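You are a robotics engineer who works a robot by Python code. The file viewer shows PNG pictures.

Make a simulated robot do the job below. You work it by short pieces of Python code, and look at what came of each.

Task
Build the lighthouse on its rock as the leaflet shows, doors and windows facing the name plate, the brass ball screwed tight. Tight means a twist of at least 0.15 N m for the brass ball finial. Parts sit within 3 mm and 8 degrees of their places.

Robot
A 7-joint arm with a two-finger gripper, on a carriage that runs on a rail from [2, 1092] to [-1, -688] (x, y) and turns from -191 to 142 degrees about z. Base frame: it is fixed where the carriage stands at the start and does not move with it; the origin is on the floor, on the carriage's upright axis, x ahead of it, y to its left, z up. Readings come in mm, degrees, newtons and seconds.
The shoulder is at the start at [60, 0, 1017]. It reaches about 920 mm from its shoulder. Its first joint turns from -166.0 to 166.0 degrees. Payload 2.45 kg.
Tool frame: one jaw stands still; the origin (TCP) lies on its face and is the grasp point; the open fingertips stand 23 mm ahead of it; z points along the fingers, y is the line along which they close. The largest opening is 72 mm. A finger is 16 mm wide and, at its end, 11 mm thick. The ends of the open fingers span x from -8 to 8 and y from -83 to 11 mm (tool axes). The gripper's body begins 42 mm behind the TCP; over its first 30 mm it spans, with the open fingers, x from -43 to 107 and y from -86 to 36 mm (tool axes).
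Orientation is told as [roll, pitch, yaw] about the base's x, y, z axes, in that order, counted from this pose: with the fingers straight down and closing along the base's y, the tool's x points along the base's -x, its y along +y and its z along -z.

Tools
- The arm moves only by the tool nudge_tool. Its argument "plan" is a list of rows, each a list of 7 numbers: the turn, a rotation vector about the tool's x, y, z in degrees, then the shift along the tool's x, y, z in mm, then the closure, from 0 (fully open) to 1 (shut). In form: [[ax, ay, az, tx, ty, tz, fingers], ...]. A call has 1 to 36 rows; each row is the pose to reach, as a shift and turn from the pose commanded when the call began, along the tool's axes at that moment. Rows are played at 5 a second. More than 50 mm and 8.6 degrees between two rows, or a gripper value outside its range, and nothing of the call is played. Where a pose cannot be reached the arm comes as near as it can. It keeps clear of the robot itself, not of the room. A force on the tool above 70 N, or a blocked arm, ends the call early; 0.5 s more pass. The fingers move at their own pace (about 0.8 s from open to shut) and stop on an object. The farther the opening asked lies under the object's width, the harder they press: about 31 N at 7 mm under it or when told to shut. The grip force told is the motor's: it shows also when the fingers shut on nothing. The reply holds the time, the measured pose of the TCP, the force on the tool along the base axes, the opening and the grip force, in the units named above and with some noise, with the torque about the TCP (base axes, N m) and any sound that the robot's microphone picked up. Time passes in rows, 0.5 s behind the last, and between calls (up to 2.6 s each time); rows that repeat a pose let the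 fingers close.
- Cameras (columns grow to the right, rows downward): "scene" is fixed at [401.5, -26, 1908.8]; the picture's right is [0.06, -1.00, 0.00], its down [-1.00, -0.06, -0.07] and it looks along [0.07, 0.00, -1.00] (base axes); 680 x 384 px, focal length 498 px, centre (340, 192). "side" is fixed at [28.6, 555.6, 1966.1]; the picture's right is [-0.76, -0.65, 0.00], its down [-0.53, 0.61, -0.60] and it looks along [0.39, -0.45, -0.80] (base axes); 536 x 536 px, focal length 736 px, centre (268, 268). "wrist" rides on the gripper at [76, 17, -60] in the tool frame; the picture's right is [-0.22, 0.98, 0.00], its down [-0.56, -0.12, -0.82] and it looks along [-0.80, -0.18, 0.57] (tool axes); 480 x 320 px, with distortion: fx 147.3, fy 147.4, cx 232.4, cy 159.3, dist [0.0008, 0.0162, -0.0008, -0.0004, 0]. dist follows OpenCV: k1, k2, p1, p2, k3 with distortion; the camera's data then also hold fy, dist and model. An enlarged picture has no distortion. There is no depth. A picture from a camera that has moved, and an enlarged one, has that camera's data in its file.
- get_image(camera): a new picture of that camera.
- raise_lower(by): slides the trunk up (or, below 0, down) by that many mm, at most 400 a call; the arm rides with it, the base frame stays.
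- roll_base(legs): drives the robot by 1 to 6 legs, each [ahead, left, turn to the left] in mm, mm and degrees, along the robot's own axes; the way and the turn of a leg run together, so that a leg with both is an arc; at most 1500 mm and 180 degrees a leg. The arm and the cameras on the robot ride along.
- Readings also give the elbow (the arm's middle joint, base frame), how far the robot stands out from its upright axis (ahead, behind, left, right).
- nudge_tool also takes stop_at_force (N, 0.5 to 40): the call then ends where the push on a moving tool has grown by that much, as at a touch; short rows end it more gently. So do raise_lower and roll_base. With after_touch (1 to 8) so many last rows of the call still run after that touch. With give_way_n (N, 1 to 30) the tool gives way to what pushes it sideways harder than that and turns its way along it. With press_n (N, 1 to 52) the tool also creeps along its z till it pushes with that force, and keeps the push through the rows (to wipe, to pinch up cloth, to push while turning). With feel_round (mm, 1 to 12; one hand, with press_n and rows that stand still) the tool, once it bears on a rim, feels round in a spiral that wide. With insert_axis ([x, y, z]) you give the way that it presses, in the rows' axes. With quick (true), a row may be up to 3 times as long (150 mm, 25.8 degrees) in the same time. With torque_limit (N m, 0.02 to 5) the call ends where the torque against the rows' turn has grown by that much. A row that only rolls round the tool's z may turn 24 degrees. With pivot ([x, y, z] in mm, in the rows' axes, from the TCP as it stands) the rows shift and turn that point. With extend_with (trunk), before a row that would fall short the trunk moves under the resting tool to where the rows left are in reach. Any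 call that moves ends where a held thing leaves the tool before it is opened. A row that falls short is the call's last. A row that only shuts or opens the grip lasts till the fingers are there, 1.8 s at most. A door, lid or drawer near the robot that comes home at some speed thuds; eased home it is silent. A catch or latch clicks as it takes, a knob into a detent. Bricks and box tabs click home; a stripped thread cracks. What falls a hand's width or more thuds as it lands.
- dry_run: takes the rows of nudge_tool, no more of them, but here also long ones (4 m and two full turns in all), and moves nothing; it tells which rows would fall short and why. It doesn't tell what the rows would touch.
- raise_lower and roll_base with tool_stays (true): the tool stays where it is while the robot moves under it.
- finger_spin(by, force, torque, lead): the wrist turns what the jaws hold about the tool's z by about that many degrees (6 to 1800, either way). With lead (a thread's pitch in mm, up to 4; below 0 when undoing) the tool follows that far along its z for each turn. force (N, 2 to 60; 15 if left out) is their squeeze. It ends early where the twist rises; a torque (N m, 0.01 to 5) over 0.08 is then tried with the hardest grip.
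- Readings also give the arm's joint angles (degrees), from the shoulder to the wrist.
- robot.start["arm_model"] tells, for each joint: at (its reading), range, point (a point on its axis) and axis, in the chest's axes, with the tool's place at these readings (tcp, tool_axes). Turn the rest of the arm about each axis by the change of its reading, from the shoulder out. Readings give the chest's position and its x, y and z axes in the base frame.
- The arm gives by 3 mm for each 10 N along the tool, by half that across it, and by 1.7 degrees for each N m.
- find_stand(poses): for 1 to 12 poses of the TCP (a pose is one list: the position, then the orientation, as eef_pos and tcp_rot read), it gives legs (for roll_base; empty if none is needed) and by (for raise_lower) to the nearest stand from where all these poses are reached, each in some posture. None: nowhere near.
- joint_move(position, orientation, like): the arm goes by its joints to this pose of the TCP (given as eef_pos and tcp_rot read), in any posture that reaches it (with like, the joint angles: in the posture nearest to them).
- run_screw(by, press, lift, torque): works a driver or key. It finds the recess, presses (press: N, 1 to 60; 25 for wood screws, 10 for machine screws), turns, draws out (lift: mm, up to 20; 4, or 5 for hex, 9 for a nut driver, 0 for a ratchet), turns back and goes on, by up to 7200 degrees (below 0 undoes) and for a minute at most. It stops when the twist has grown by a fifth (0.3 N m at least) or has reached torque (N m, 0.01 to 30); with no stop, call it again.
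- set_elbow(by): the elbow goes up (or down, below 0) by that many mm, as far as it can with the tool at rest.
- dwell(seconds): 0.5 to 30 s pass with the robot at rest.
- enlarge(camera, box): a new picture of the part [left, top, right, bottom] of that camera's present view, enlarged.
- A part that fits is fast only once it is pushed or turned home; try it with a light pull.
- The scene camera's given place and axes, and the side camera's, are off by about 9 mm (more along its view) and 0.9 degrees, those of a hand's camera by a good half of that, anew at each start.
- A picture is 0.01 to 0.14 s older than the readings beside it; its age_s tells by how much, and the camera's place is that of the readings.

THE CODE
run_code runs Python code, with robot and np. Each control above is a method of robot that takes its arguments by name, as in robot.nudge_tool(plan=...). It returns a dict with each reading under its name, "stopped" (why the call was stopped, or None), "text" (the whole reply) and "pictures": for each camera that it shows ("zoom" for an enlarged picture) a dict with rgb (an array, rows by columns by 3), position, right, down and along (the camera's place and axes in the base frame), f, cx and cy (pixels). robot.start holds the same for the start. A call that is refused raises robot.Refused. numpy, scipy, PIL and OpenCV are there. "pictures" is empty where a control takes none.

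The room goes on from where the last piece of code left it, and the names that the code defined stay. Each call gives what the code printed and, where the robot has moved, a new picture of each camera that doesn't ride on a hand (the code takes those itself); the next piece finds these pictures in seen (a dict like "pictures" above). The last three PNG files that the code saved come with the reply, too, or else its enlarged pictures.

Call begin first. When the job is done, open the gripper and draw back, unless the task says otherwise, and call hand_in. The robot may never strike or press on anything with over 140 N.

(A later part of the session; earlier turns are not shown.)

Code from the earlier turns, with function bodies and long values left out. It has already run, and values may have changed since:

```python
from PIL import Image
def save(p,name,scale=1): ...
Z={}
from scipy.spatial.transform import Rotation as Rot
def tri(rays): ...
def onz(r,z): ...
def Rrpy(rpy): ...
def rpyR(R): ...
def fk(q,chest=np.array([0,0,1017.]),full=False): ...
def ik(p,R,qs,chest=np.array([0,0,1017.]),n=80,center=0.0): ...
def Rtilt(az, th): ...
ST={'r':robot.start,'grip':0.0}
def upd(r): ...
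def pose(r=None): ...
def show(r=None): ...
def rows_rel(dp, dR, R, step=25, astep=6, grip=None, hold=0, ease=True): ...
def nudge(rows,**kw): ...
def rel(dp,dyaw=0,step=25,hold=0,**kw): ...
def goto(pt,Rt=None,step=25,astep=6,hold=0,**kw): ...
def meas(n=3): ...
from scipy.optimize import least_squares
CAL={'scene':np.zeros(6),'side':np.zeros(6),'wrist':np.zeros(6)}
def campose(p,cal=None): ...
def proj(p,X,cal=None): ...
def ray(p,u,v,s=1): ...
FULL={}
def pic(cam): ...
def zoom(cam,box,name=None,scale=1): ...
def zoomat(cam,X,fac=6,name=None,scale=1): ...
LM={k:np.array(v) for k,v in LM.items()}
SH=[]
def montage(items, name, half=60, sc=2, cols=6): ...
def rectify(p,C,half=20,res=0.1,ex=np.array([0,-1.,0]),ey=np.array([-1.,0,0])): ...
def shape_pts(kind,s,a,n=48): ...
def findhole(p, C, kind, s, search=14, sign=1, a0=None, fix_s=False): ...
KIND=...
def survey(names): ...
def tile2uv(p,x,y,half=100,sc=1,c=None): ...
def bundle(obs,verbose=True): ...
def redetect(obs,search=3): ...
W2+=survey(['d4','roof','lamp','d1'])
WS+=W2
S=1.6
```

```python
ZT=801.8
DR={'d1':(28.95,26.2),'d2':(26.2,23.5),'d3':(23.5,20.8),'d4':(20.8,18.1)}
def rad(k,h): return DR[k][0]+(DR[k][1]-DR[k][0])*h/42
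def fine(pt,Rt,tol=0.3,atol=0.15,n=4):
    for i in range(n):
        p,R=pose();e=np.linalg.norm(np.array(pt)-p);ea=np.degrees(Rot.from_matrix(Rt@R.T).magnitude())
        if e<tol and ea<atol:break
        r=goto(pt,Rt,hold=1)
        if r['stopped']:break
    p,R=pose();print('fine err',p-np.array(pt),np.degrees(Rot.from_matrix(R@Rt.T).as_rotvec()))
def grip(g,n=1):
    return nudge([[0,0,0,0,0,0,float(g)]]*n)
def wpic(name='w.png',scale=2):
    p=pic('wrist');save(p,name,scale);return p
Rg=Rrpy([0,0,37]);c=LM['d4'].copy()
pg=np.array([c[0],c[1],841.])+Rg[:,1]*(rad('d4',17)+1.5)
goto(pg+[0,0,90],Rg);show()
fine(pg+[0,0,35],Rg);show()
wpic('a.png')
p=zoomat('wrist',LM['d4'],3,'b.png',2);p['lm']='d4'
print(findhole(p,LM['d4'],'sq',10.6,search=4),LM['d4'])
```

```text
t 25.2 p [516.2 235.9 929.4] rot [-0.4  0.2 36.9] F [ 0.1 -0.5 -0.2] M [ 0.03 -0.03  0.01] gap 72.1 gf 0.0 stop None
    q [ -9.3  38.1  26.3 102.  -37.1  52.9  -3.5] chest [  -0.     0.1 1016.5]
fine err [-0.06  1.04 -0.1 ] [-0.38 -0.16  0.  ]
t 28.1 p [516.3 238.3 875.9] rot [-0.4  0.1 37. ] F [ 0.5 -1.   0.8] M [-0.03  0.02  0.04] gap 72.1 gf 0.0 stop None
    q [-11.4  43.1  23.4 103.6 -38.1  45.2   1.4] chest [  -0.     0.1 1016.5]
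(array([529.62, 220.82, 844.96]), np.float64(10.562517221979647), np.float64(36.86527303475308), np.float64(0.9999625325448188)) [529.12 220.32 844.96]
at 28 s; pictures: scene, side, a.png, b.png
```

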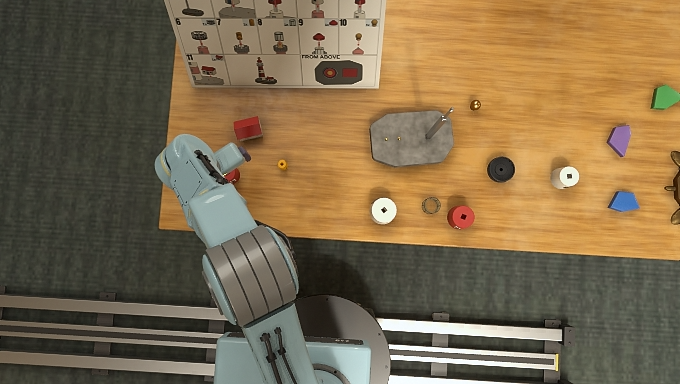

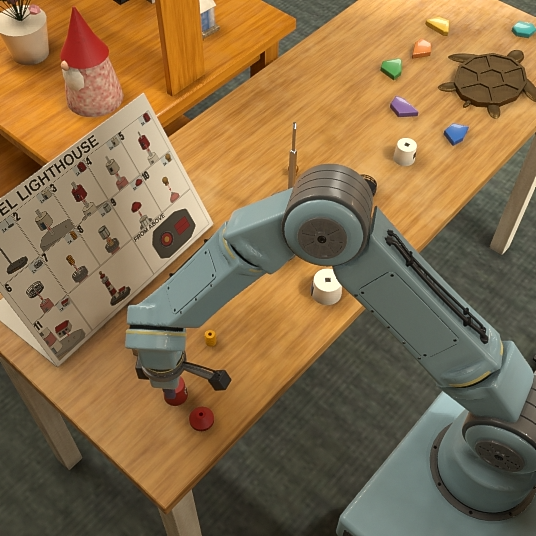

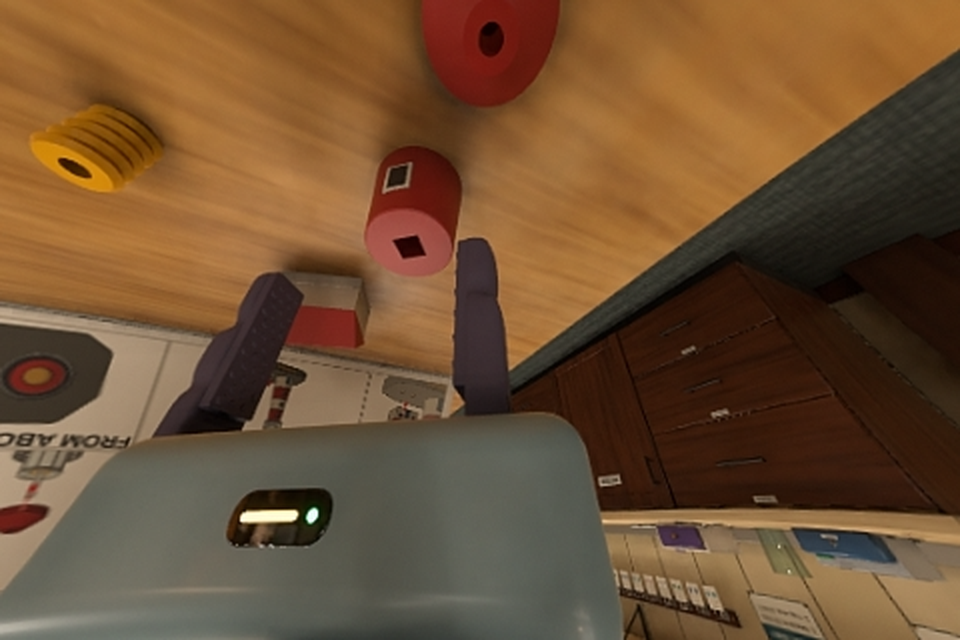

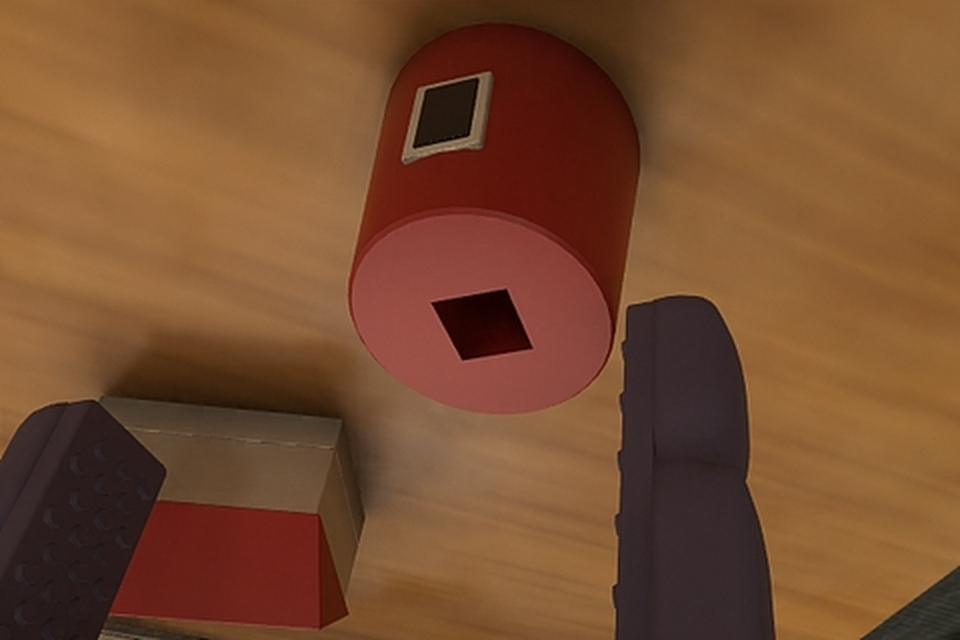

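```python
rel([0,0,15]);p0,_=pose()
for d in [[0,0,0],[0,-1,0],[0,-1,0],[0,-1,0],[0,-1,0],[0,1,0],[0,1,0],[0,1,0],[0,1,0],[0,1,0],[0,1,0],[1,0,0],[1,0,0],[1,0,0],[-1,0,0],[-1,0,0],[-1,0,0],[0,0,1],[0,0,1],[0,0,-1],[0,0,-1],[0,0,0]]:
    r=rel(d,hold=1);print(d,pose()[0]-p0,np.array(r['tcp_rot']),np.array(r['joint angles']))
```

```text
[0, 0, 0] [-0.2  0.1  0. ] [-0.4  0.1 37. ] [-11.   41.7  24.1 103.3 -37.7  47.1   0. ]
[0, -1, 0] [-0.1 -0.8 -0.3] [-0.4  0.1 37. ] [-10.8  41.7  24.1 103.4 -37.6  47.    0. ]
[0, -1, 0] [-0.4 -1.2 -0.4] [-0.4  0.1 37. ] [-10.7  41.6  24.1 103.5 -37.6  46.9  -0.1]
[0, -1, 0] [-0.8 -2.5 -0.4] [-0.4  0.1 37. ] [-10.6  41.6  24.1 103.6 -37.6  46.8  -0.2]
[0, -1, 0] [-1.2 -3.9 -0.4] [-0.4  0.1 37. ] [-10.5  41.5  24.1 103.7 -37.6  46.8  -0.2]
[0, 1, 0] [-0.1 -2.8  0. ] [-0.4  0.1 37. ] [-10.6  41.6  24.1 103.6 -37.6  46.9  -0.2]
[0, 1, 0] [-0.7 -1.7  0.2] [-0.4  0.1 37. ] [-10.8  41.6  24.1 103.5 -37.6  46.9  -0.1]
[0, 1, 0] [ 0.   0.1 -0.6] [-0.4  0.1 37. ] [-10.9  41.6  24.1 103.4 -37.6  47.    0. ]
[0, 1, 0] [0.3 0.  0.8] [-0.4  0.1 37. ] [-11.   41.7  24.  103.3 -37.6  47.1   0. ]
[0, 1, 0] [0.3 0.5 0.8] [-0.4  0.1 37. ] [-11.1  41.7  24.  103.2 -37.6  47.1   0. ]
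[0, 1, 0] [0.5 1.5 0. ] [-0.4  0.1 37. ] [-11.2  41.7  24.  103.1 -37.6  47.2   0.1]
[1, 0, 0] [0.3 1.6 0.9] [-0.4  0.1 37. ] [-11.2  41.8  24.  102.9 -37.6  47.3  -0.1]
[1, 0, 0] [2.6 2.  0.2] [-0.4  0.1 37. ] [-11.2  41.9  24.  102.7 -37.6  47.5  -0.2]
[1, 0, 0] [2.  2.2 0.1] [-0.4  0.1 37. ] [-11.1  42.   24.  102.5 -37.7  47.6  -0.3]
[-1, 0, 0] [1.2 1.8 0.4] [-0.4  0.1 36.9] [-11.2  41.9  24.  102.7 -37.6  47.4  -0.2]
[-1, 0, 0] [0.4 3.1 0. ] [-0.4  0.1 36.9] [-11.2  41.8  24.  102.9 -37.6  47.3  -0.1]
[-1, 0, 0] [ 0.1  2.8 -0.9] [-0.4  0.1 37. ] [-11.2  41.8  24.  103.1 -37.6  47.2   0.1]
[0, 0, 1] [0.2 3.4 1.9] [-0.4  0.1 37. ] [-11.2  41.7  24.  103.1 -37.5  47.3   0. ]
[0, 0, 1] [-1.4  2.4  1.8] [-0.4  0.1 37. ] [-11.2  41.6  24.1 103.1 -37.5  47.4  -0.1]
[0, 0, -1] [-0.8  1.9  2.1] [-0.4  0.1 37. ] [-11.2  41.7  24.  103.1 -37.5  47.3  -0.1]
[0, 0, -1] [-0.4  2.7  1.2] [-0.4  0.1 37. ] [-11.2  41.7  24.  103.1 -37.6  47.2   0. ]
[0, 0, 0] [-0.5  2.7  1.2] [-0.4  0.1 37. ] [-11.2  41.7  24.  103.1 -37.6  47.2   0. ]
at 40 s; pictures: scene, side
```

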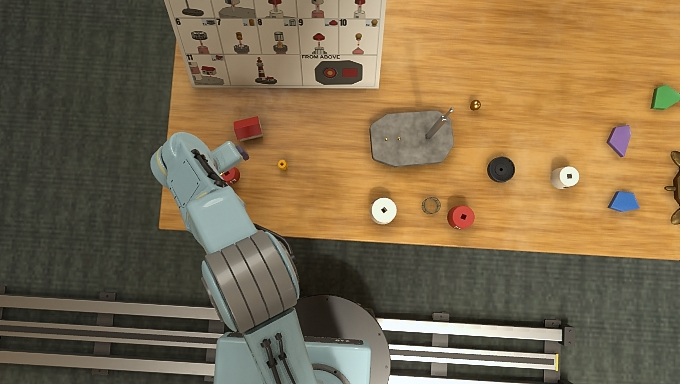

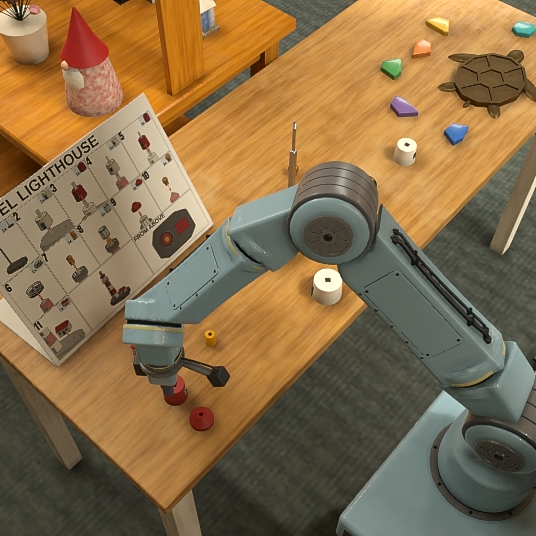

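```python
for d in [[0.4,0,0],[0.4,0,0],[1,0,0],[-1,0,0],[-0.4,0,0],[-0.4,0,0],[-1,0,0],[0.6,0,0],[0,0.4,0],[0,0.4,0],[0,-0.8,0],[0,0,0.4],[0,0,-0.4]]:
    r=nudge([d+[0,0,0,0]]*2);pp,RR=fk(r['joint angles'],np.array(r['chest position']));print(d,pose()[0],np.array(r['tcp_rot']),np.array(r['joint angles']),pp-pose()[0],rpyR(RR))
print(r['text'])
```

```text
[0.4, 0, 0] [515.4 240.  891.1] [-0.4  0.1 37. ] [-11.2  41.7  24.  103.1 -37.6  47.2   0. ] [ 0.57 -0.46 -0.53] [-0.41  0.04 36.98]
[0.4, 0, 0] [515.  240.3 891.1] [-1.1 -0.1 37. ] [-11.8  41.6  23.4 103.3 -38.   46.9   0.8] [ 0.56 -0.92 -1.43] [-1.04 -0.01 36.85]
[1, 0, 0] [515.8 239.8 891. ] [-2.3  0.1 37. ] [-12.8  41.5  22.5 103.2 -38.8  47.1   1.5] [ 0.3  -0.09 -1.45] [-2.15  0.1  36.95]
[-1, 0, 0] [515.8 240.4 890.9] [-1.   0.3 37. ] [-11.8  41.7  23.4 102.9 -38.   47.6   0.3] [ 0.8  -1.29 -0.55] [-1.05  0.31 36.88]
[-0.4, 0, 0] [515.8 240.1 890.7] [-0.6 -0.1 37. ] [-11.5  41.7  23.7 103.  -37.7  47.2   0.1] [ 0.76 -0.36 -0.25] [-0.67  0.02 37.01]
[-0.4, 0, 0] [515.7 240.4 890.8] [-0.6 -0.1 37. ] [-11.4  41.7  23.8 103.  -37.7  47.2   0.1] [ 0.94 -0.62 -0.18] [-0.61 -0.01 36.98]
[-1, 0, 0] [515.4 240.8 891.1] [ 0.7  0.2 37. ] [-10.3  42.   24.9 102.7 -36.7  47.7  -1.3] [ 0.82 -0.48  0.01] [ 0.79  0.22 37.01]
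[0.6, 0, 0] [516.2 240.2 889.3] [ 0.1  0.2 37. ] [-11.   41.8  24.3 102.9 -37.1  47.4  -0.5] [-0.51  0.98  1.69] [ 0.11  0.1  36.97]
[0, 0.4, 0] [516.3 240.  889.5] [ 0.1  0.1 37. ] [-11.   41.8  24.3 102.9 -37.1  47.4  -0.5] [-0.61  0.98  1.49] [ 0.11  0.1  36.97]
[0, 0.4, 0] [516.8 239.  891.1] [-0.2  0.8 37. ] [-11.1  42.   24.2 102.5 -37.3  48.5  -1. ] [-1.06  0.92 -0.45] [-0.03  0.85 36.99]
[0, -0.8, 0] [514.5 241.  891.1] [ 0.2  0.1 36.9] [-11.   41.8  24.3 102.9 -37.1  47.4  -0.6] [ 1.09  0.18 -0.11] [ 0.11  0.1  37.07]
[0, 0, 0.4] [514.7 240.7 891.1] [ 0.2  0.  36.9] [-11.   41.8  24.3 102.9 -37.1  47.4  -0.5] [ 0.99  0.28 -0.11] [ 0.11  0.1  36.97]
[0, 0, -0.4] [514.7 240.7 891.1] [ 0.2  0.  36.9] [-11.   41.8  24.3 102.9 -37.1  47.4  -0.5] [ 0.99  0.28 -0.11] [ 0.11  0.1  36.97]
time: 46.8
eef_pos: [514.7, 240.7, 891.1]
tcp_rot: [0.2, 0.0, 36.9]
ft_force: [0.6, 0.3, -0.3]
moment: [0.02, -0.03, -0.02]
finger_gap: 72.1
grasp_force: 0.1
joint angles: [-11.0, 41.8, 24.3, 102.9, -37.1, 47.4, -0.5]
elbow: [346.6, 70.7, 1296.8]
joints allow a turn about the tool's z of: [310.0, -190.0]
trunk travel left (down, up): [-500.0, 90.0]
robot x, y, heading: [3.9, -2.7, -0.2]
stands out: [581.0, 228.0, 1303.0, 898.0]
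chest position: [-0.0, 0.2, 1016.5]
chest axes: [[1.0, 0.0, 0.0], [0.0, 1.0, 0.0], [0.0, 0.0, 1.0]]
at 47 s; pictures: scene, side
```

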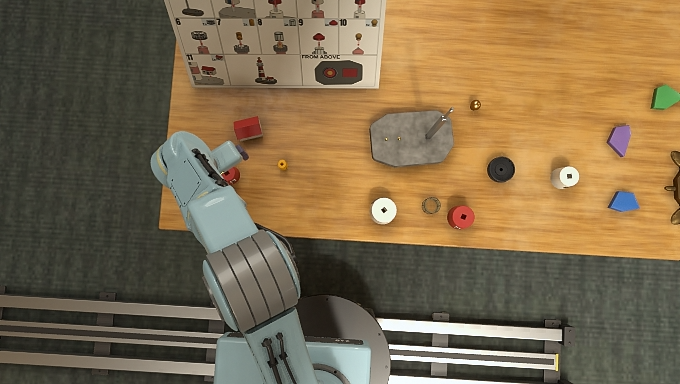

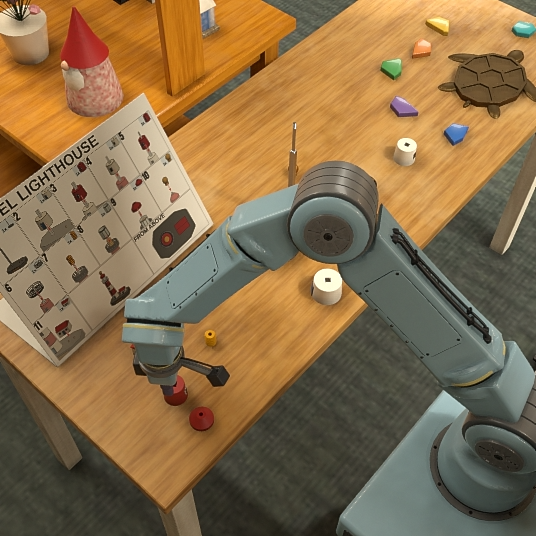

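```python
ST['cmd']=pose()
def nudge(rows,k=0.3,**kw):
    pc,Rc=ST['cmd']
    r=upd(robot.nudge_tool(plan=rows,**kw)); ST['grip']=rows[-1][6]
    pm,Rm=pose()
    if r['stopped'] or any(x in kw for x in('press_n','give_way_n','feel_round')):
        if r['stopped']:print('STOPPED:',r['stopped'])
        ST['cmd']=(pm,Rm)
    else:
        l=np.array(rows[-1]);pn=pc+Rc@l[3:6];Rn=Rc@Rot.from_rotvec(np.radians(l[:3])).as_matrix()
        if np.linalg.norm(l[3:6])<0.4 and np.linalg.norm(l[:3])<0.4:k=0
        if np.linalg.norm(l[3:6])>60 or np.linalg.norm(l[:3])>20:k=max(k,0.5) if k else 0
        if np.linalg.norm(pm-pn)>4: print('far from command by',pm-pn)
        ST['cmd']=(pn+k*(pm-pn),Rot.from_rotvec(k*Rot.from_matrix(Rm@Rn.T).as_rotvec()).as_matrix()@Rn)
    for ln in r['text'].split('\n'):
        if any(w in ln.lower() for w in('sound','heard','thud','click','crack','short')):print('>>',ln)
    return r
def cmd(): return ST['cmd'][0].copy(),ST['cmd'][1].copy()
def rel(dp,dyaw=0,step=25,hold=0,**kw):
    p,R=cmd()
    return nudge(rows_rel(dp,Rot.from_euler('z',dyaw,degrees=True).as_matrix(),R,step=step,hold=hold),**kw)
def goto(pt,Rt=None,step=25,astep=6,hold=1,**kw):
    for k in range(6):
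        p,R=cmd(); Rr=R if Rt is None else Rt
        rows=rows_rel(np.array(pt,float)-p,Rr@R.T,R,step,astep,hold=hold)
        if len(rows)<=36: return nudge(rows,**kw)
        r=nudge(rows[:28],**kw)
        if r['stopped']: return r
def path(poses,hold=1,**kw):
    pc,Rc=cmd();rows=[]
    for p,R in poses:
        rows.append(list(map(float,np.r_[np.degrees(Rot.from_matrix(Rc.T@R).as_rotvec()),Rc.T@(p-pc),ST['grip']])))
    return nudge(rows+[rows[-1]]*hold,**kw)
def Rz(a): return Rot.from_euler('z',a,degrees=True).as_matrix()
def carry(c0,c1,dyaw,astep=6,step=20):
    # move the held point c0 to c1 while yawing about it
    p0,R0_=cmd();c0=np.array(c0,float);c1=np.array(c1,float)
    n=int(max(2,np.ceil(abs(dyaw)/astep),np.ceil(np.linalg.norm(c1-c0)/step)))
    P=[(c0+(c1-c0)*s+Rz(dyaw*s)@(p0-c0),Rz(dyaw*s)@R0_) for s in np.arange(1,n+1)/n]
    for i in range(0,n,20):
        r=path(P[i:i+20])
        if r['stopped']:break
    return r
c=np.array([529.3,220.5,845.])
pg=np.array([c[0],c[1],841.])+Rg[:,1]*(rad('d4',17)+1.5)
goto(pg+[0,0,30],Rg);show()
goto(pg,Rg,step=10,stop_at_force=5);show()
grip(0.4);grip(1.0);show()
wpic('a.png');
```

```text
t 47.5 p [516.7 236.2 871.7] rot [ 0.2  0.  36.9] F [ 1.2  0.4 -0.2] M [-0.01  0.   -0.01] gap 72.1 gf 0.1 stop None
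    q [-11.2  43.7  23.2 103.5 -37.5  44.5   0.8] chest [  -0.2    0.2 1016.5]
t 49.3 p [517.4 236.1 838.3] rot [ 0.2  0.1 36.9] F [ 0.2 -0.1  0.6] M [-0.03  0.    0.03] gap 72.1 gf 0.0 stop None
    q [-11.9  47.1  22.3 103.5 -39.3  40.9   4. ] chest [   0.1    0.1 1016.4]
t 50.9 p [517.4 236.1 838.2] rot [ 0.1  0.1 37.5] F [ 0.2 -0.1 -0.2] M [0.   0.   0.02] gap 37.6 gf 31.0 stop None
    q [-11.8  47.1  22.4 103.5 -39.4  41.    3.6] chest [  -0.     0.2 1016.4]
at 51 s; pictures: scene, side, a.png
```

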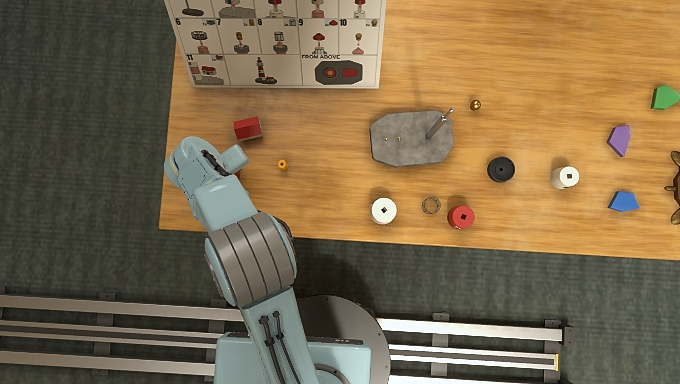

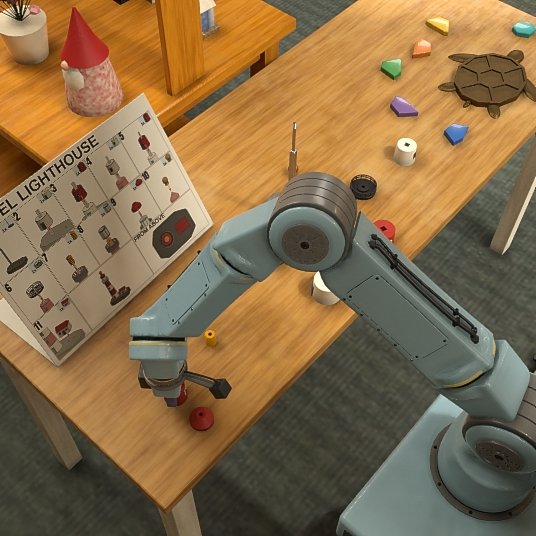

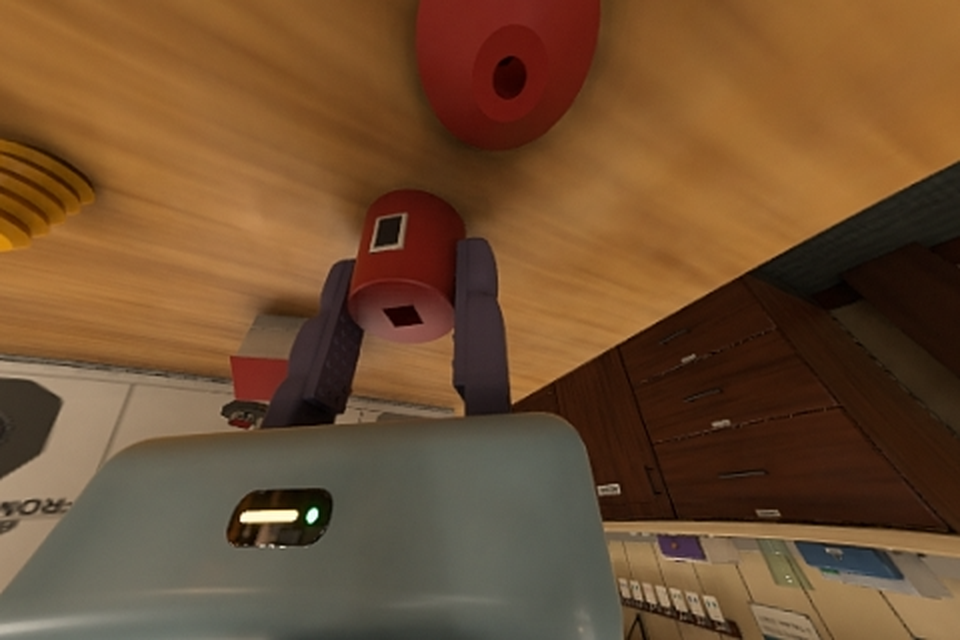

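```python
zg=cmd()[0][2];print(cmd()[0])
rel([0,0,80],step=15);show()
p,R=cmd();c0=p-R[:,1]*19
carry(c0,[545,15,c0[2]],-60);show()
p,R=cmd();c0=p-R[:,1]*19
carry(c0,[560,15,c0[2]],-117);show()
p,R=cmd()
goto([p[0],p[1],zg+8]);show()
wpic('a.png');
```

```text
[516.8  237.04 840.19]
t 52.9 p [517.6 236.3 920.2] rot [ 0.1  0.  37.5] F [-0.5  0.3 -0.8] M [0.03 0.04 0.02] gap 37.6 gf 30.9 stop None
    q [ -9.3  39.1  26.1 102.1 -36.9  51.7  -3.9] chest [  -0.     0.2 1016.4]
STOPPED: stopped in row 5: the held thing left the tool; the commanded pose is now the measured one
>> heard: thud
t 54.3 p [527.8 172.1 920. ] rot [-0.1  0.1 17.7] F [-0.1 -0.5  0.6] M [ 0.02  0.01 -0.02] gap 0.0 gf 23.8 stop stopped in row 5: the held thing left the tool; the commanded pose is now the measured one
    q [ -5.4  36.4  20.9 105.7 -31.7  48.3   6.8] chest [  -0.    -0.2 1016.5]
t 58.9 p [579.6  12.8 920.8] rot [ -0.2   0.1 -99. ] F [0.4 0.3 0.5] M [ 0.02  0.01 -0.02] gap 0.0 gf 24.2 stop None
    q [ -7.5  37.2  -8.7 101.1  -5.   49.5  80.6] chest [  -0.     0.1 1016. ]
t 60.5 p [579.1  13.9 847.6] rot [ -0.2   0.1 -98.9] F [ 0.4  0.8 -1. ] M [ 0.02 -0.01  0.02] gap 0.0 gf 23.8 stop None
    q [ -6.7  44.4  -7.6 102.6  -0.3  39.3  81.9] chest [   0.1    0.2 1016. ]
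at 61 s; pictures: scene, side, a.png
```

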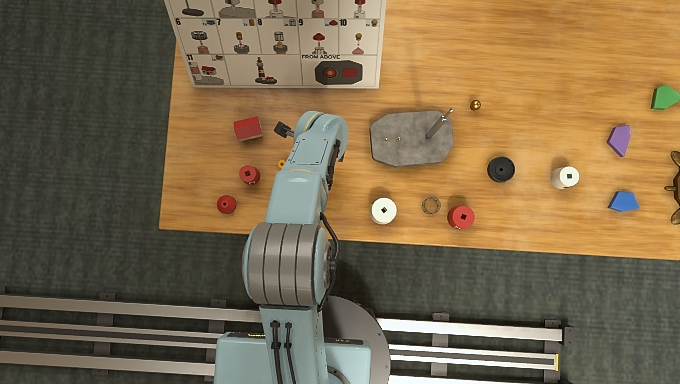

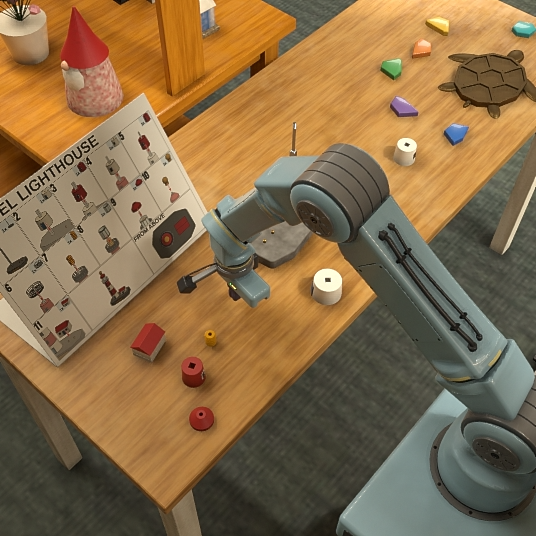

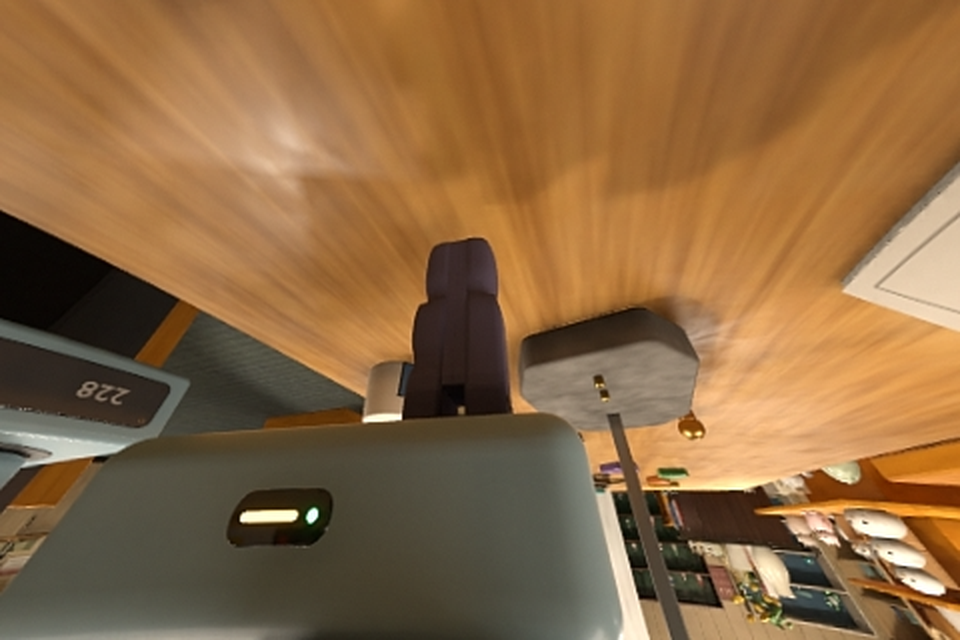

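```python
class Halt(Exception):pass
_nudge=nudge
def nudge(rows,ok=False,**kw):
    r=_nudge(rows,**kw)
    if r['stopped'] and (not ok or 'left the tool' in r['stopped']):
        show();raise Halt(r['stopped'])
    return r
rel([0,0,80]);grip(0.0)
p,R=cmd();goto([540,-10,960],Rrpy([0,0,-45]));show()
pic('scene');pic('side')
X=onz(ray(FULL['scene'],248,174),844.5);print(X)
a=zoomat('scene',X,6,'a.png');b=zoomat('side',X,5,'b.png',1.5)
for p in (a,b):print(findhole(p,X,'sq',10.6,search=6))
for k in ['lamp','roof']:
    for c in ['scene','side']:
        p=zoomat(c,LM[k]);print(k,c,findhole(p,LM[k],'ci',7,search=4),LM[k])
```

```text
t 65.9 p [539.7 -11.1 960.6] rot [  0.1   0.  -45. ] F [-0.5 -0.4  0.6] M [-0.01 -0.01 -0.01] gap 71.9 gf 0.0 stop None
    q [  5.   29.1   4.9 107.9 -16.6  50.1  33.8] chest [  -0.1    0.1 1016.4]
[529.05 174.07 844.5 ]
(array([530.26, 175.18, 844.5 ]), np.float64(10.589463428098398), np.float64(22.276073070251137), np.float64(0.9980728800772211))
(array([530.35, 175.07, 844.5 ]), np.float64(10.57732924329245), np.float64(22.171637846670134), np.float64(0.999669485210549))
lamp scene (array([556.29, 104.8 , 832.83]), np.float64(6.930036044621352), np.float64(1.188915558036333), np.float64(0.9995484628556325)) [556.37 104.65 832.83]
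lamp side (array([556.09, 104.93, 832.83]), np.float64(6.899666296296658), np.float64(1.3156418598333481), np.float64(0.9998699284092912)) [556.37 104.65 832.83]
roof scene (array([463.39, 223.69, 825.07]), np.float64(6.933787375045176), np.float64(1.079388238563041), np.float64(0.9999073117477965)) [463.31 223.72 825.07]
roof side (array([463.31, 223.73, 825.07]), np.float64(6.915298914348339), np.float64(0.9776683342886451), np.float64(0.9999706175348244)) [463.31 223.72 825.07]
at 66 s; pictures: scene, side, a.png, b.png
```

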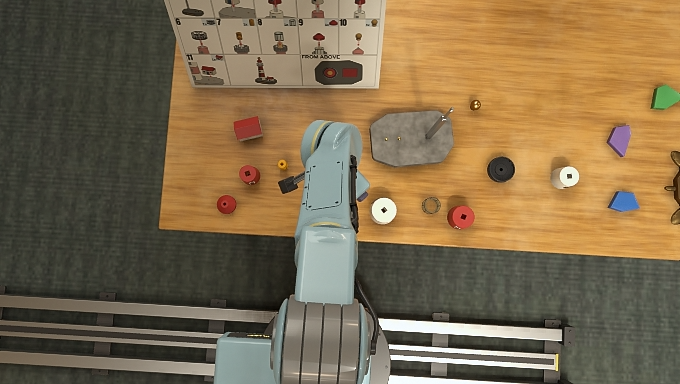

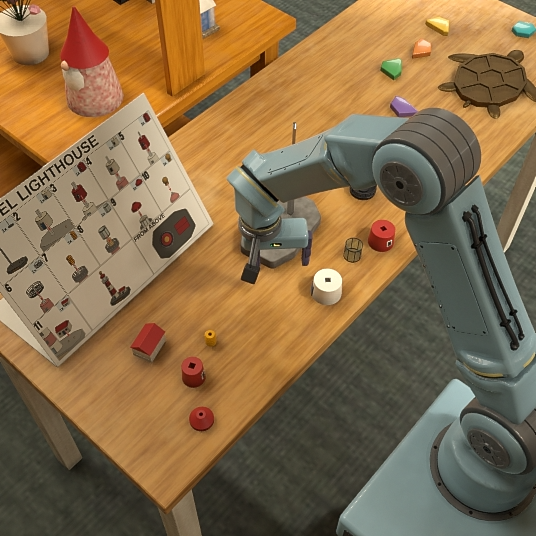

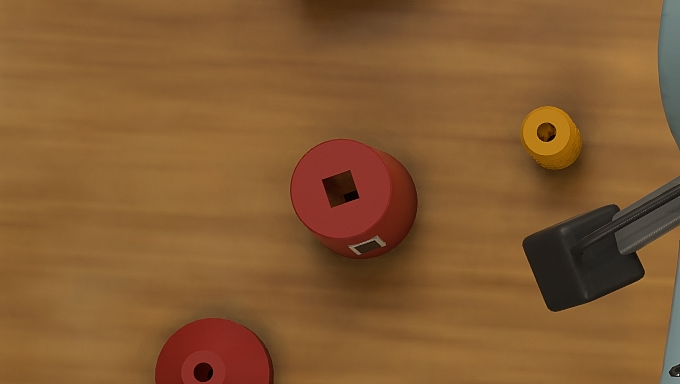

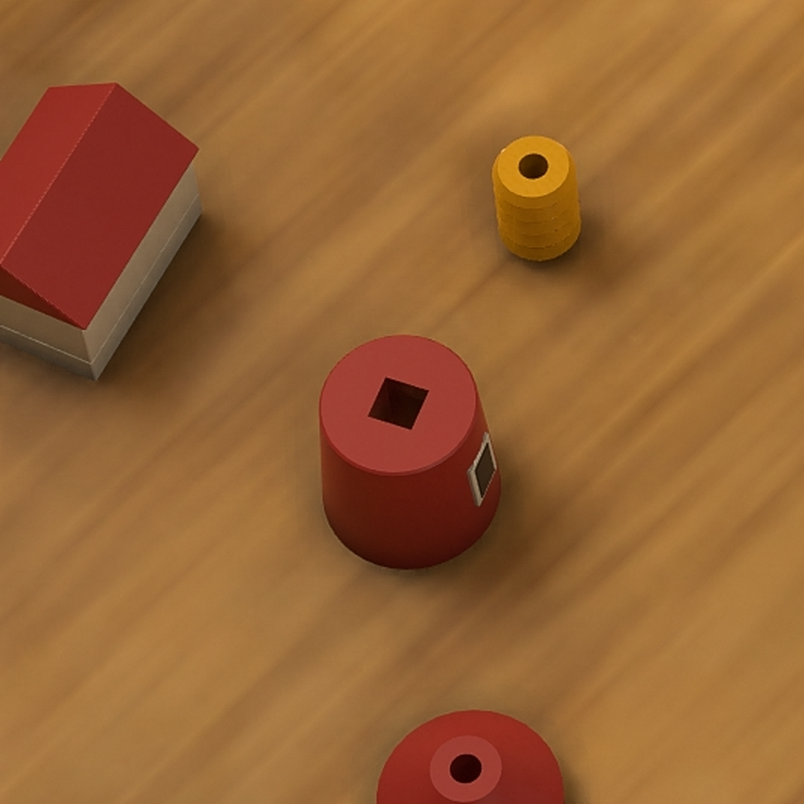

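```python
c=np.array([530.3,175.1,844.5]);Rg=Rrpy([0,0,40])
pg=np.array([c[0],c[1],836.])+Rg[:,1]*(rad('d4',11)+1.3)
goto(pg+[0,0,100],Rg);grip(0.25)
goto(pg+[0,0,38],Rg);show()
pic('wrist');p=zoomat('wrist',c,3);h=findhole(p,c,'sq',10.6,search=4);print(h, 'tool', Rg.T@(h[0]-pose()[0]))
goto(pg,Rg,step=10,stop_at_force=5);show()
grip(0.38);grip(1.0);show()
def heldpic(box=[140,70,280,190]): return zoom('wrist',box)
I=[heldpic()]
rel([0,0,4],hold=1);show();I.append(heldpic())
for i in range(3):
    upd(robot.dwell(seconds=3));show();I.append(heldpic())
for i in range(2):
    rel([0,-10,0],dyaw=-10);rel([0,10,0],dyaw=10);show()
I.append(heldpic())
def sheet(I,name,cols=3,scale=1):
    h,w=I[0]['rgb'].shape[:2];M=Image.new('RGB',(w*min(cols,len(I)),h*((len(I)+cols-1)//cols)))
    for i,p in enumerate(I):M.paste(Image.fromarray(p['rgb'].astype(np.uint8)),(w*(i%cols),h*(i//cols)))
    M.resize((int(M.width*scale),int(M.height*scale)),Image.LANCZOS).save(name)
sheet(I,'a.png')
```

```text
t 71.6 p [516.9 191.3 874.3] rot [ 0.   0.2 40. ] F [ 0.3 -0.7 -0.6] M [-0.01 -0.05  0.01] gap 53.8 gf 0.0 stop None
    q [ -6.3  41.4  22.9 107.7 -36.8  41.9  -5.5] chest [  -0.     0.3 1016.4]
(array([529.48, 174.92, 844.5 ]), np.float64(10.552725810373456), np.float64(22.27566709671897), np.float64(0.9998156725740053)) tool [  0.89 -20.64  29.8 ]
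t 73.7 p [517.  191.9 835. ] rot [ 0.   0.2 40. ] F [0.1 0.6 0.4] M [0.02 0.   0.01] gap 53.8 gf 0.0 stop None
    q [ -8.2  45.4  20.3 108.1 -37.7  36.6  -2. ] chest [  -0.     0.2 1016.4]
t 75.2 p [517.  191.8 835. ] rot [-0.1  0.2 40. ] F [-0.2 -0.4 -0.4] M [ 0.01 -0.01  0.02] gap 38.3 gf 30.6 stop None
    q [ -8.2  45.4  20.3 108.1 -37.7  36.6  -2. ] chest [  -0.     0.2 1016.4]
t 75.7 p [515.8 190.9 840.1] rot [ 0.   0.1 40. ] F [ 0.  -0.6 -0.1] M [-0.05  0.01  0.03] gap 38.3 gf 30.5 stop None
    q [ -8.1  45.   20.6 108.1 -37.6  37.1  -2.4] chest [  -0.1    0.2 1016.4]
t 78.7 p [515.9 190.9 839.9] rot [ 0.   0.2 40. ] F [ 0.  -0.2 -0.5] M [0.03 0.   0.01] gap 38.3 gf 30.6 stop None
    q [ -8.   45.   20.6 108.  -37.6  37.1  -2.4] chest [  -0.     0.2 1016.4]
t 81.7 p [516.  190.9 840. ] rot [ 0.   0.2 40. ] F [-0.4 -1.   0.4] M [ 0.   -0.01  0.03] gap 38.3 gf 30.5 stop None
    q [ -8.   45.   20.6 108.  -37.6  37.1  -2.4] chest [  -0.     0.2 1016.4]
t 84.7 p [515.9 190.9 839.9] rot [ 0.   0.2 40. ] F [-1.2 -0.8 -0.2] M [ 0.01 -0.03  0.04] gap 38.3 gf 30.4 stop None
    q [ -8.   45.   20.6 108.  -37.6  37.1  -2.4] chest [  -0.     0.2 1016.4]
t 86.5 p [517.4 191.5 840. ] rot [ 0.   0.1 40. ] F [ 0.1 -0.3 -1.1] M [ 0.01  0.03 -0.04] gap 38.3 gf 30.9 stop None
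    q [ -8.1  45.   20.4 108.  -37.2  37.2  -2.6] chest [   0.1    0.2 1016.4]
t 88.1 p [517.4 192.6 839.7] rot [ 0.1  0.1 40. ] F [0.3 1.2 0. ] M [-0.01  0.01 -0.02] gap 38.3 gf 30.1 stop None
    q [ -8.1  45.   20.3 107.9 -37.   37.1  -3. ] chest [   0.1    0.2 1016.4]
at 88 s; pictures: scene, side, a.png
```

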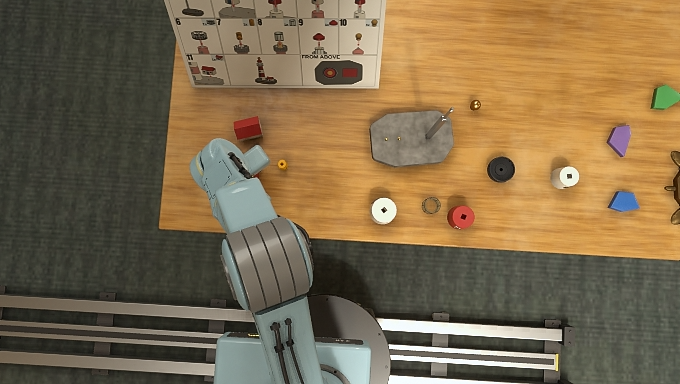

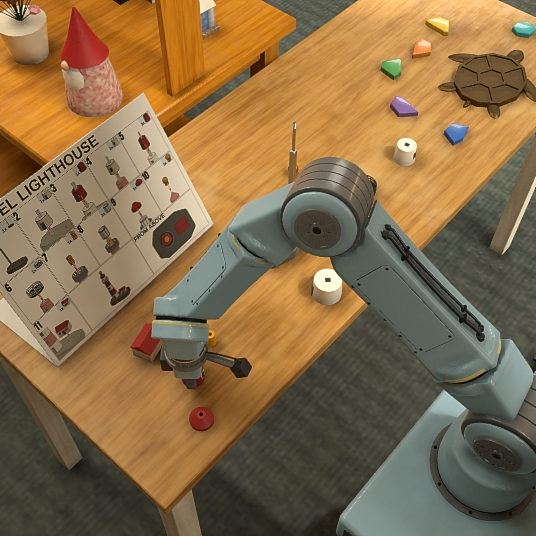

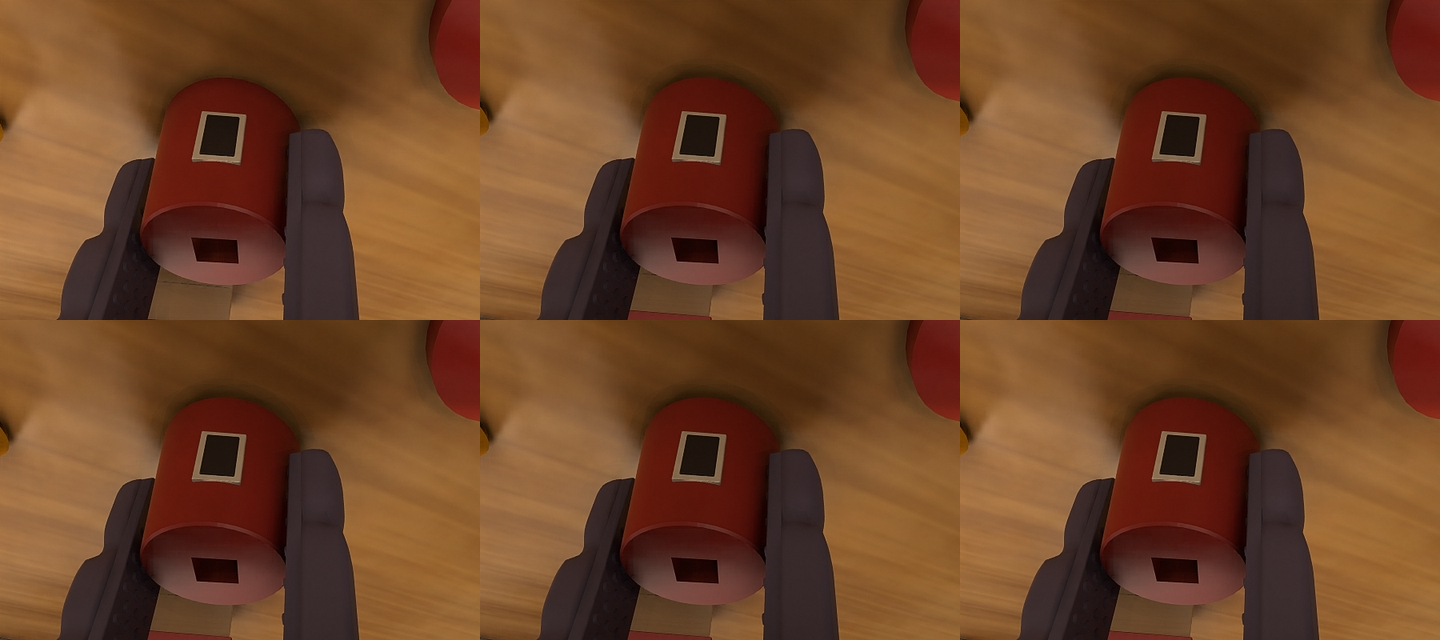

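```python
zg=cmd()[0][2]-4
rel([0,0,5])
def hc(r): p,R=cmd();return p-R[:,1]*r
z=cmd()[0][2]
carry(hc(19.5),[492,140,z],-20,step=12,astep=4);show()
carry(hc(19.5),[492,40,z],-30,step=12,astep=4);show()
carry(hc(19.5),[560,15,z],-112,step=12,astep=5);show()
print(cmd()[0])
rel([0,0,-11],step=2,stop_at_force=3,ok=True);show()
sheet([I[0],heldpic()],'a.png')
```

```text
t 90.0 p [485.7 158.2 843.8] rot [ 0.1 -0.2 20. ] F [ 0.  -0.4  0.3] M [0.05 0.   0.  ] gap 38.3 gf 30.5 stop None
    q [ -8.7  40.2  15.2 116.7 -30.   29.7  13.3] chest [   0.1    0.2 1016.4]
t 92.2 p [494.3  58.7 844.5] rot [  0.   -0.1 -10.1] F [ 0.8  0.  -0.2] M [ 0.01  0.02 -0.01] gap 38.3 gf 30.9 stop None
    q [ -1.   38.4   8.6 119.8 -20.6  26.1  24.2] chest [  -0.     0.2 1016.4]
t 98.1 p [576.8   4.7 845. ] rot [  -0.1   -0.1 -121.9] F [-0.4  0.1 -0.6] M [0.01 0.01 0.01] gap 38.3 gf 30.2 stop None
    q [-13.3  45.9 -18.3 103.2  12.9  40.3  92.3] chest [  -0.     0.2 1016.4]
[576.61   4.67 844.67]
STOPPED: stopped in row 8: the force on the tool changed by as much as was asked; the commanded pose now lies on the row's line, as far along as the tool got
t 100.4 p [577.    3.9 836.3] rot [  -0.1   -0.1 -121.7] F [-0.4  0.7  1. ] M [ 0.   -0.02 -0.01] gap 38.3 gf 30.4 stop stopped in row 8: the force on the tool changed by as much as was asked; the commanded pose now lies on the row's line, as far along as the tool got
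    q [-13.   46.9 -17.9 103.2  13.6  39.2  92.1] chest [  -0.     0.2 1016.4]
at 100 s; pictures: scene, side, a.png
```

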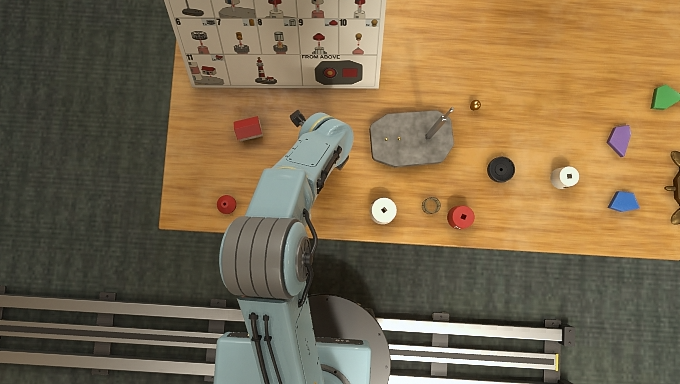

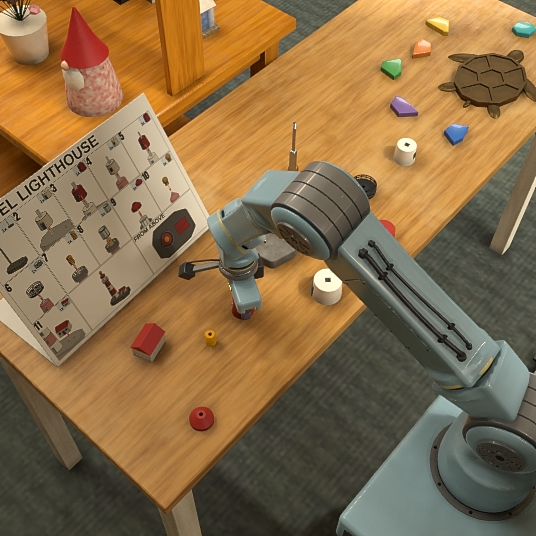

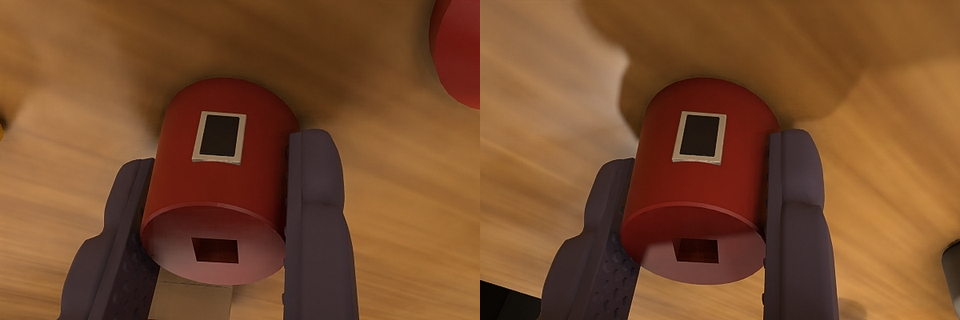

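```python
def release(g,back=2.0,up=50):
    grip(g,2);p,R=cmd();rel(R[:,1]*back);rel([0,0,up],step=15)
release(0.25,up=40)
pic('wrist');c=np.array([560,15,844.]);p=zoomat('wrist',c,3);print(findhole(p,c,'sq',10.6,search=4))
rel([0,0,55])
goto([450,-60,930],Rrpy([0,0,-10]));show()
grip(0.08)
c=LM['d2'].copy();Rg=Rrpy([0,0,10])
pg=np.array([c[0],c[1],836.])+Rg[:,1]*(rad('d2',11)+1.3)
goto(pg+[0,0,94],Rg)
goto(pg+[0,0,38],Rg);show()
wpic('a.png');p=zoomat('wrist',c,3);h=findhole(p,c,'sq',10.6,search=4);print(h, 'tool', Rg.T@(h[0]-pose()[0]))
pic('scene');pic('side')
c=np.array([560,15,844.5])
for cam in ['scene','side']:
    p=zoomat(cam,c);print(cam,findhole(p,c,'sq',10.6,search=4))
```

```text
(array([560.65,  15.17, 844.  ]), np.float64(10.712690008687408), np.float64(40.22661883213306), np.float64(0.9987207692031893))
t 108.8 p [450.3 -58.5 928.6] rot [  0.1  -0.1 -10.4] F [ 0.  -0.4 -0.1] M [0.02 0.03 0.  ] gap 54.2 gf 0.1 stop None
    q [ 14.4  23.9   6.9 126.3 -14.4  34.8  -1.7] chest [  -0.1    0.1 1016.4]
t 113.3 p [ 457.4 -262.8  873.9] rot [ 0.1  0.1 10.1] F [-0.5  0.2  0.4] M [-0.04 -0.01 -0.01] gap 66.8 gf 0.0 stop None
    q [ 41.5  38.2  11.  111.5 -22.2  36.6 -41.3] chest [  -0.     0.1 1016.2]
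(array([ 466.53, -291.08,  843.32]), np.float64(10.846469915806372), np.float64(70.78271368064884), np.float64(0.9977585670035212)) tool [ -4.08 -29.43  30.58]
scene (array([559.59,  15.23, 844.5 ]), np.float64(10.600919391749025), np.float64(40.27437529909323), np.float64(0.9942145874385746))
side (array([559.37,  15.31, 844.5 ]), np.float64(10.52953927194428), np.float64(40.221535724658345), np.float64(0.9996673243736706))
at 113 s; pictures: scene, side, a.png
```

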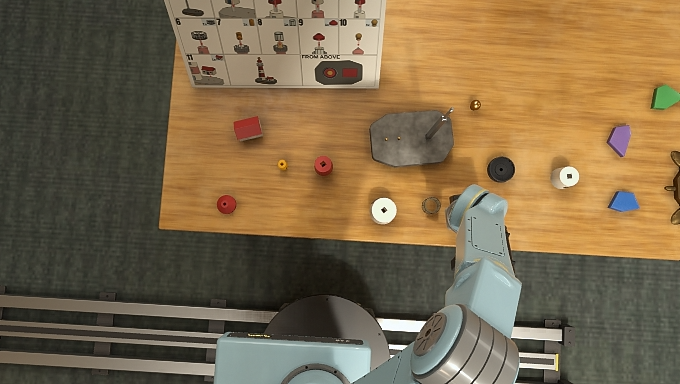

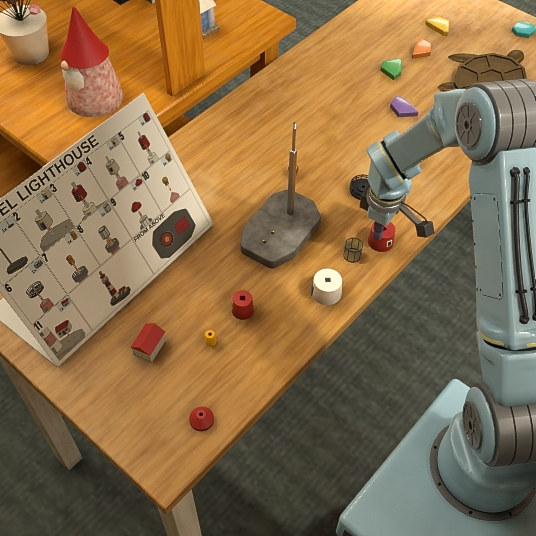

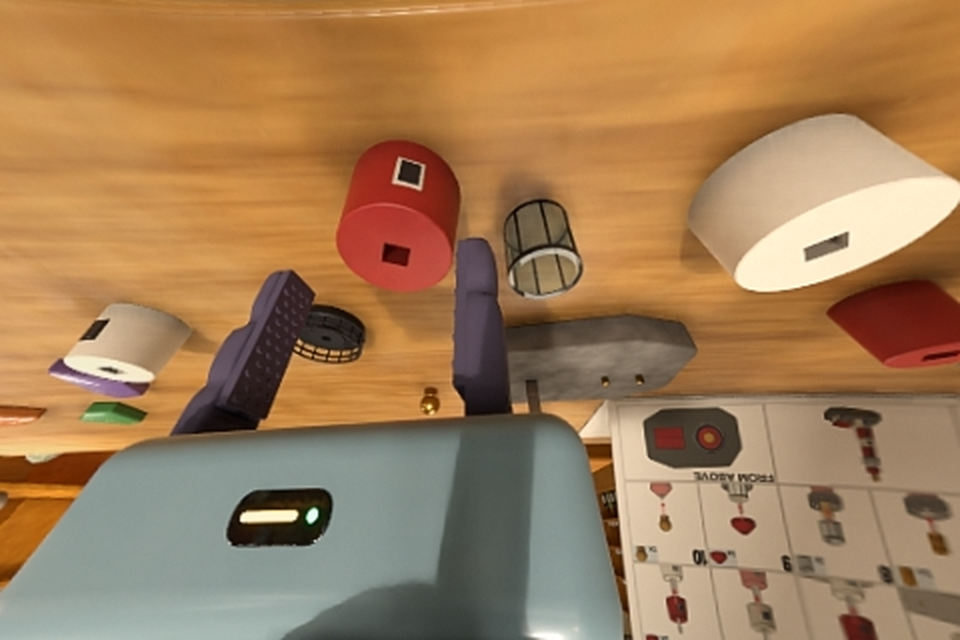

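```python
LMd4=np.array([559.5,15.3,844.5])
c=np.array([464.5,-290,844.5])
pg=np.array([c[0],c[1],836.])+Rg[:,1]*(rad('d2',11)+1.5)
goto(pg+[0,0,38],Rg)
goto(pg,Rg,step=10,stop_at_force=5);show()
grip(0.22);grip(1.0);show()
I=[heldpic([120,60,280,190])]
rel([0,0,8],step=4);z=cmd()[0][2]
carry(hc(25),[470,-345,z],0,step=12);show()
carry(hc(25),[470,-345,z],-165.6,step=12,astep=5);show()
rel([0,0,-11],step=2,stop_at_force=3,ok=True);show()
I.append(heldpic([120,60,280,190]));sheet(I,'a.png')
```

```text
t 115.9 p [ 460.4 -263.   836. ] rot [-0.3 -0.4 10.1] F [-0.4  0.2  0. ] M [ 0.   -0.01  0.01] gap 66.8 gf 0.0 stop None
    q [ 40.3  42.5   9.4 111.8 -22.   30.6 -38.6] chest [  -0.     0.2 1016.2]
t 117.5 p [ 460.4 -263.   836. ] rot [-0.3 -0.4 10.1] F [ 0.2  0.  -1.1] M [-0.01 -0.01  0.  ] gap 49.2 gf 31.1 stop None
    q [ 40.3  42.5   9.3 111.8 -22.   30.6 -38.5] chest [  -0.     0.2 1016.2]
t 119.6 p [ 466.2 -321.   845.9] rot [-0.2 -0.4 10.1] F [ 0.5 -0.5 -0.3] M [0.01 0.01 0.01] gap 49.2 gf 30.7 stop None
    q [ 45.8  44.8  10.6 103.6 -23.5  37.7 -46.4] chest [   0.1    0.2 1016.2]
t 127.1 p [ 482.1 -367.8  842.4] rot [  -0.1   -0.3 -155.6] F [-0.6 -0.4 -0.9] M [0.   0.04 0.  ] gap 49.2 gf 30.6 stop None
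    q [ 20.7  53.3 -32.5  93.5  23.8  52.2  71.4] chest [  -0.1   -0.3 1016.7]
STOPPED: stopped in row 6: the force on the tool changed by as much as was asked; the commanded pose now lies on the row's line, as far along as the tool got
t 128.9 p [ 480.9 -368.1  836.2] rot [  -0.2   -0.3 -155.5] F [-0.3  0.6 -0.3] M [ 0.02 -0.04  0.01] gap 49.2 gf 30.7 stop stopped in row 6: the force on the tool changed by as much as was asked; the commanded pose now lies on the row's line, as far along as the tool got
    q [ 20.9  54.  -32.1  93.4  24.4  51.5  71.3] chest [  -0.1   -0.3 1016.7]
at 129 s; pictures: scene, side, a.png
```

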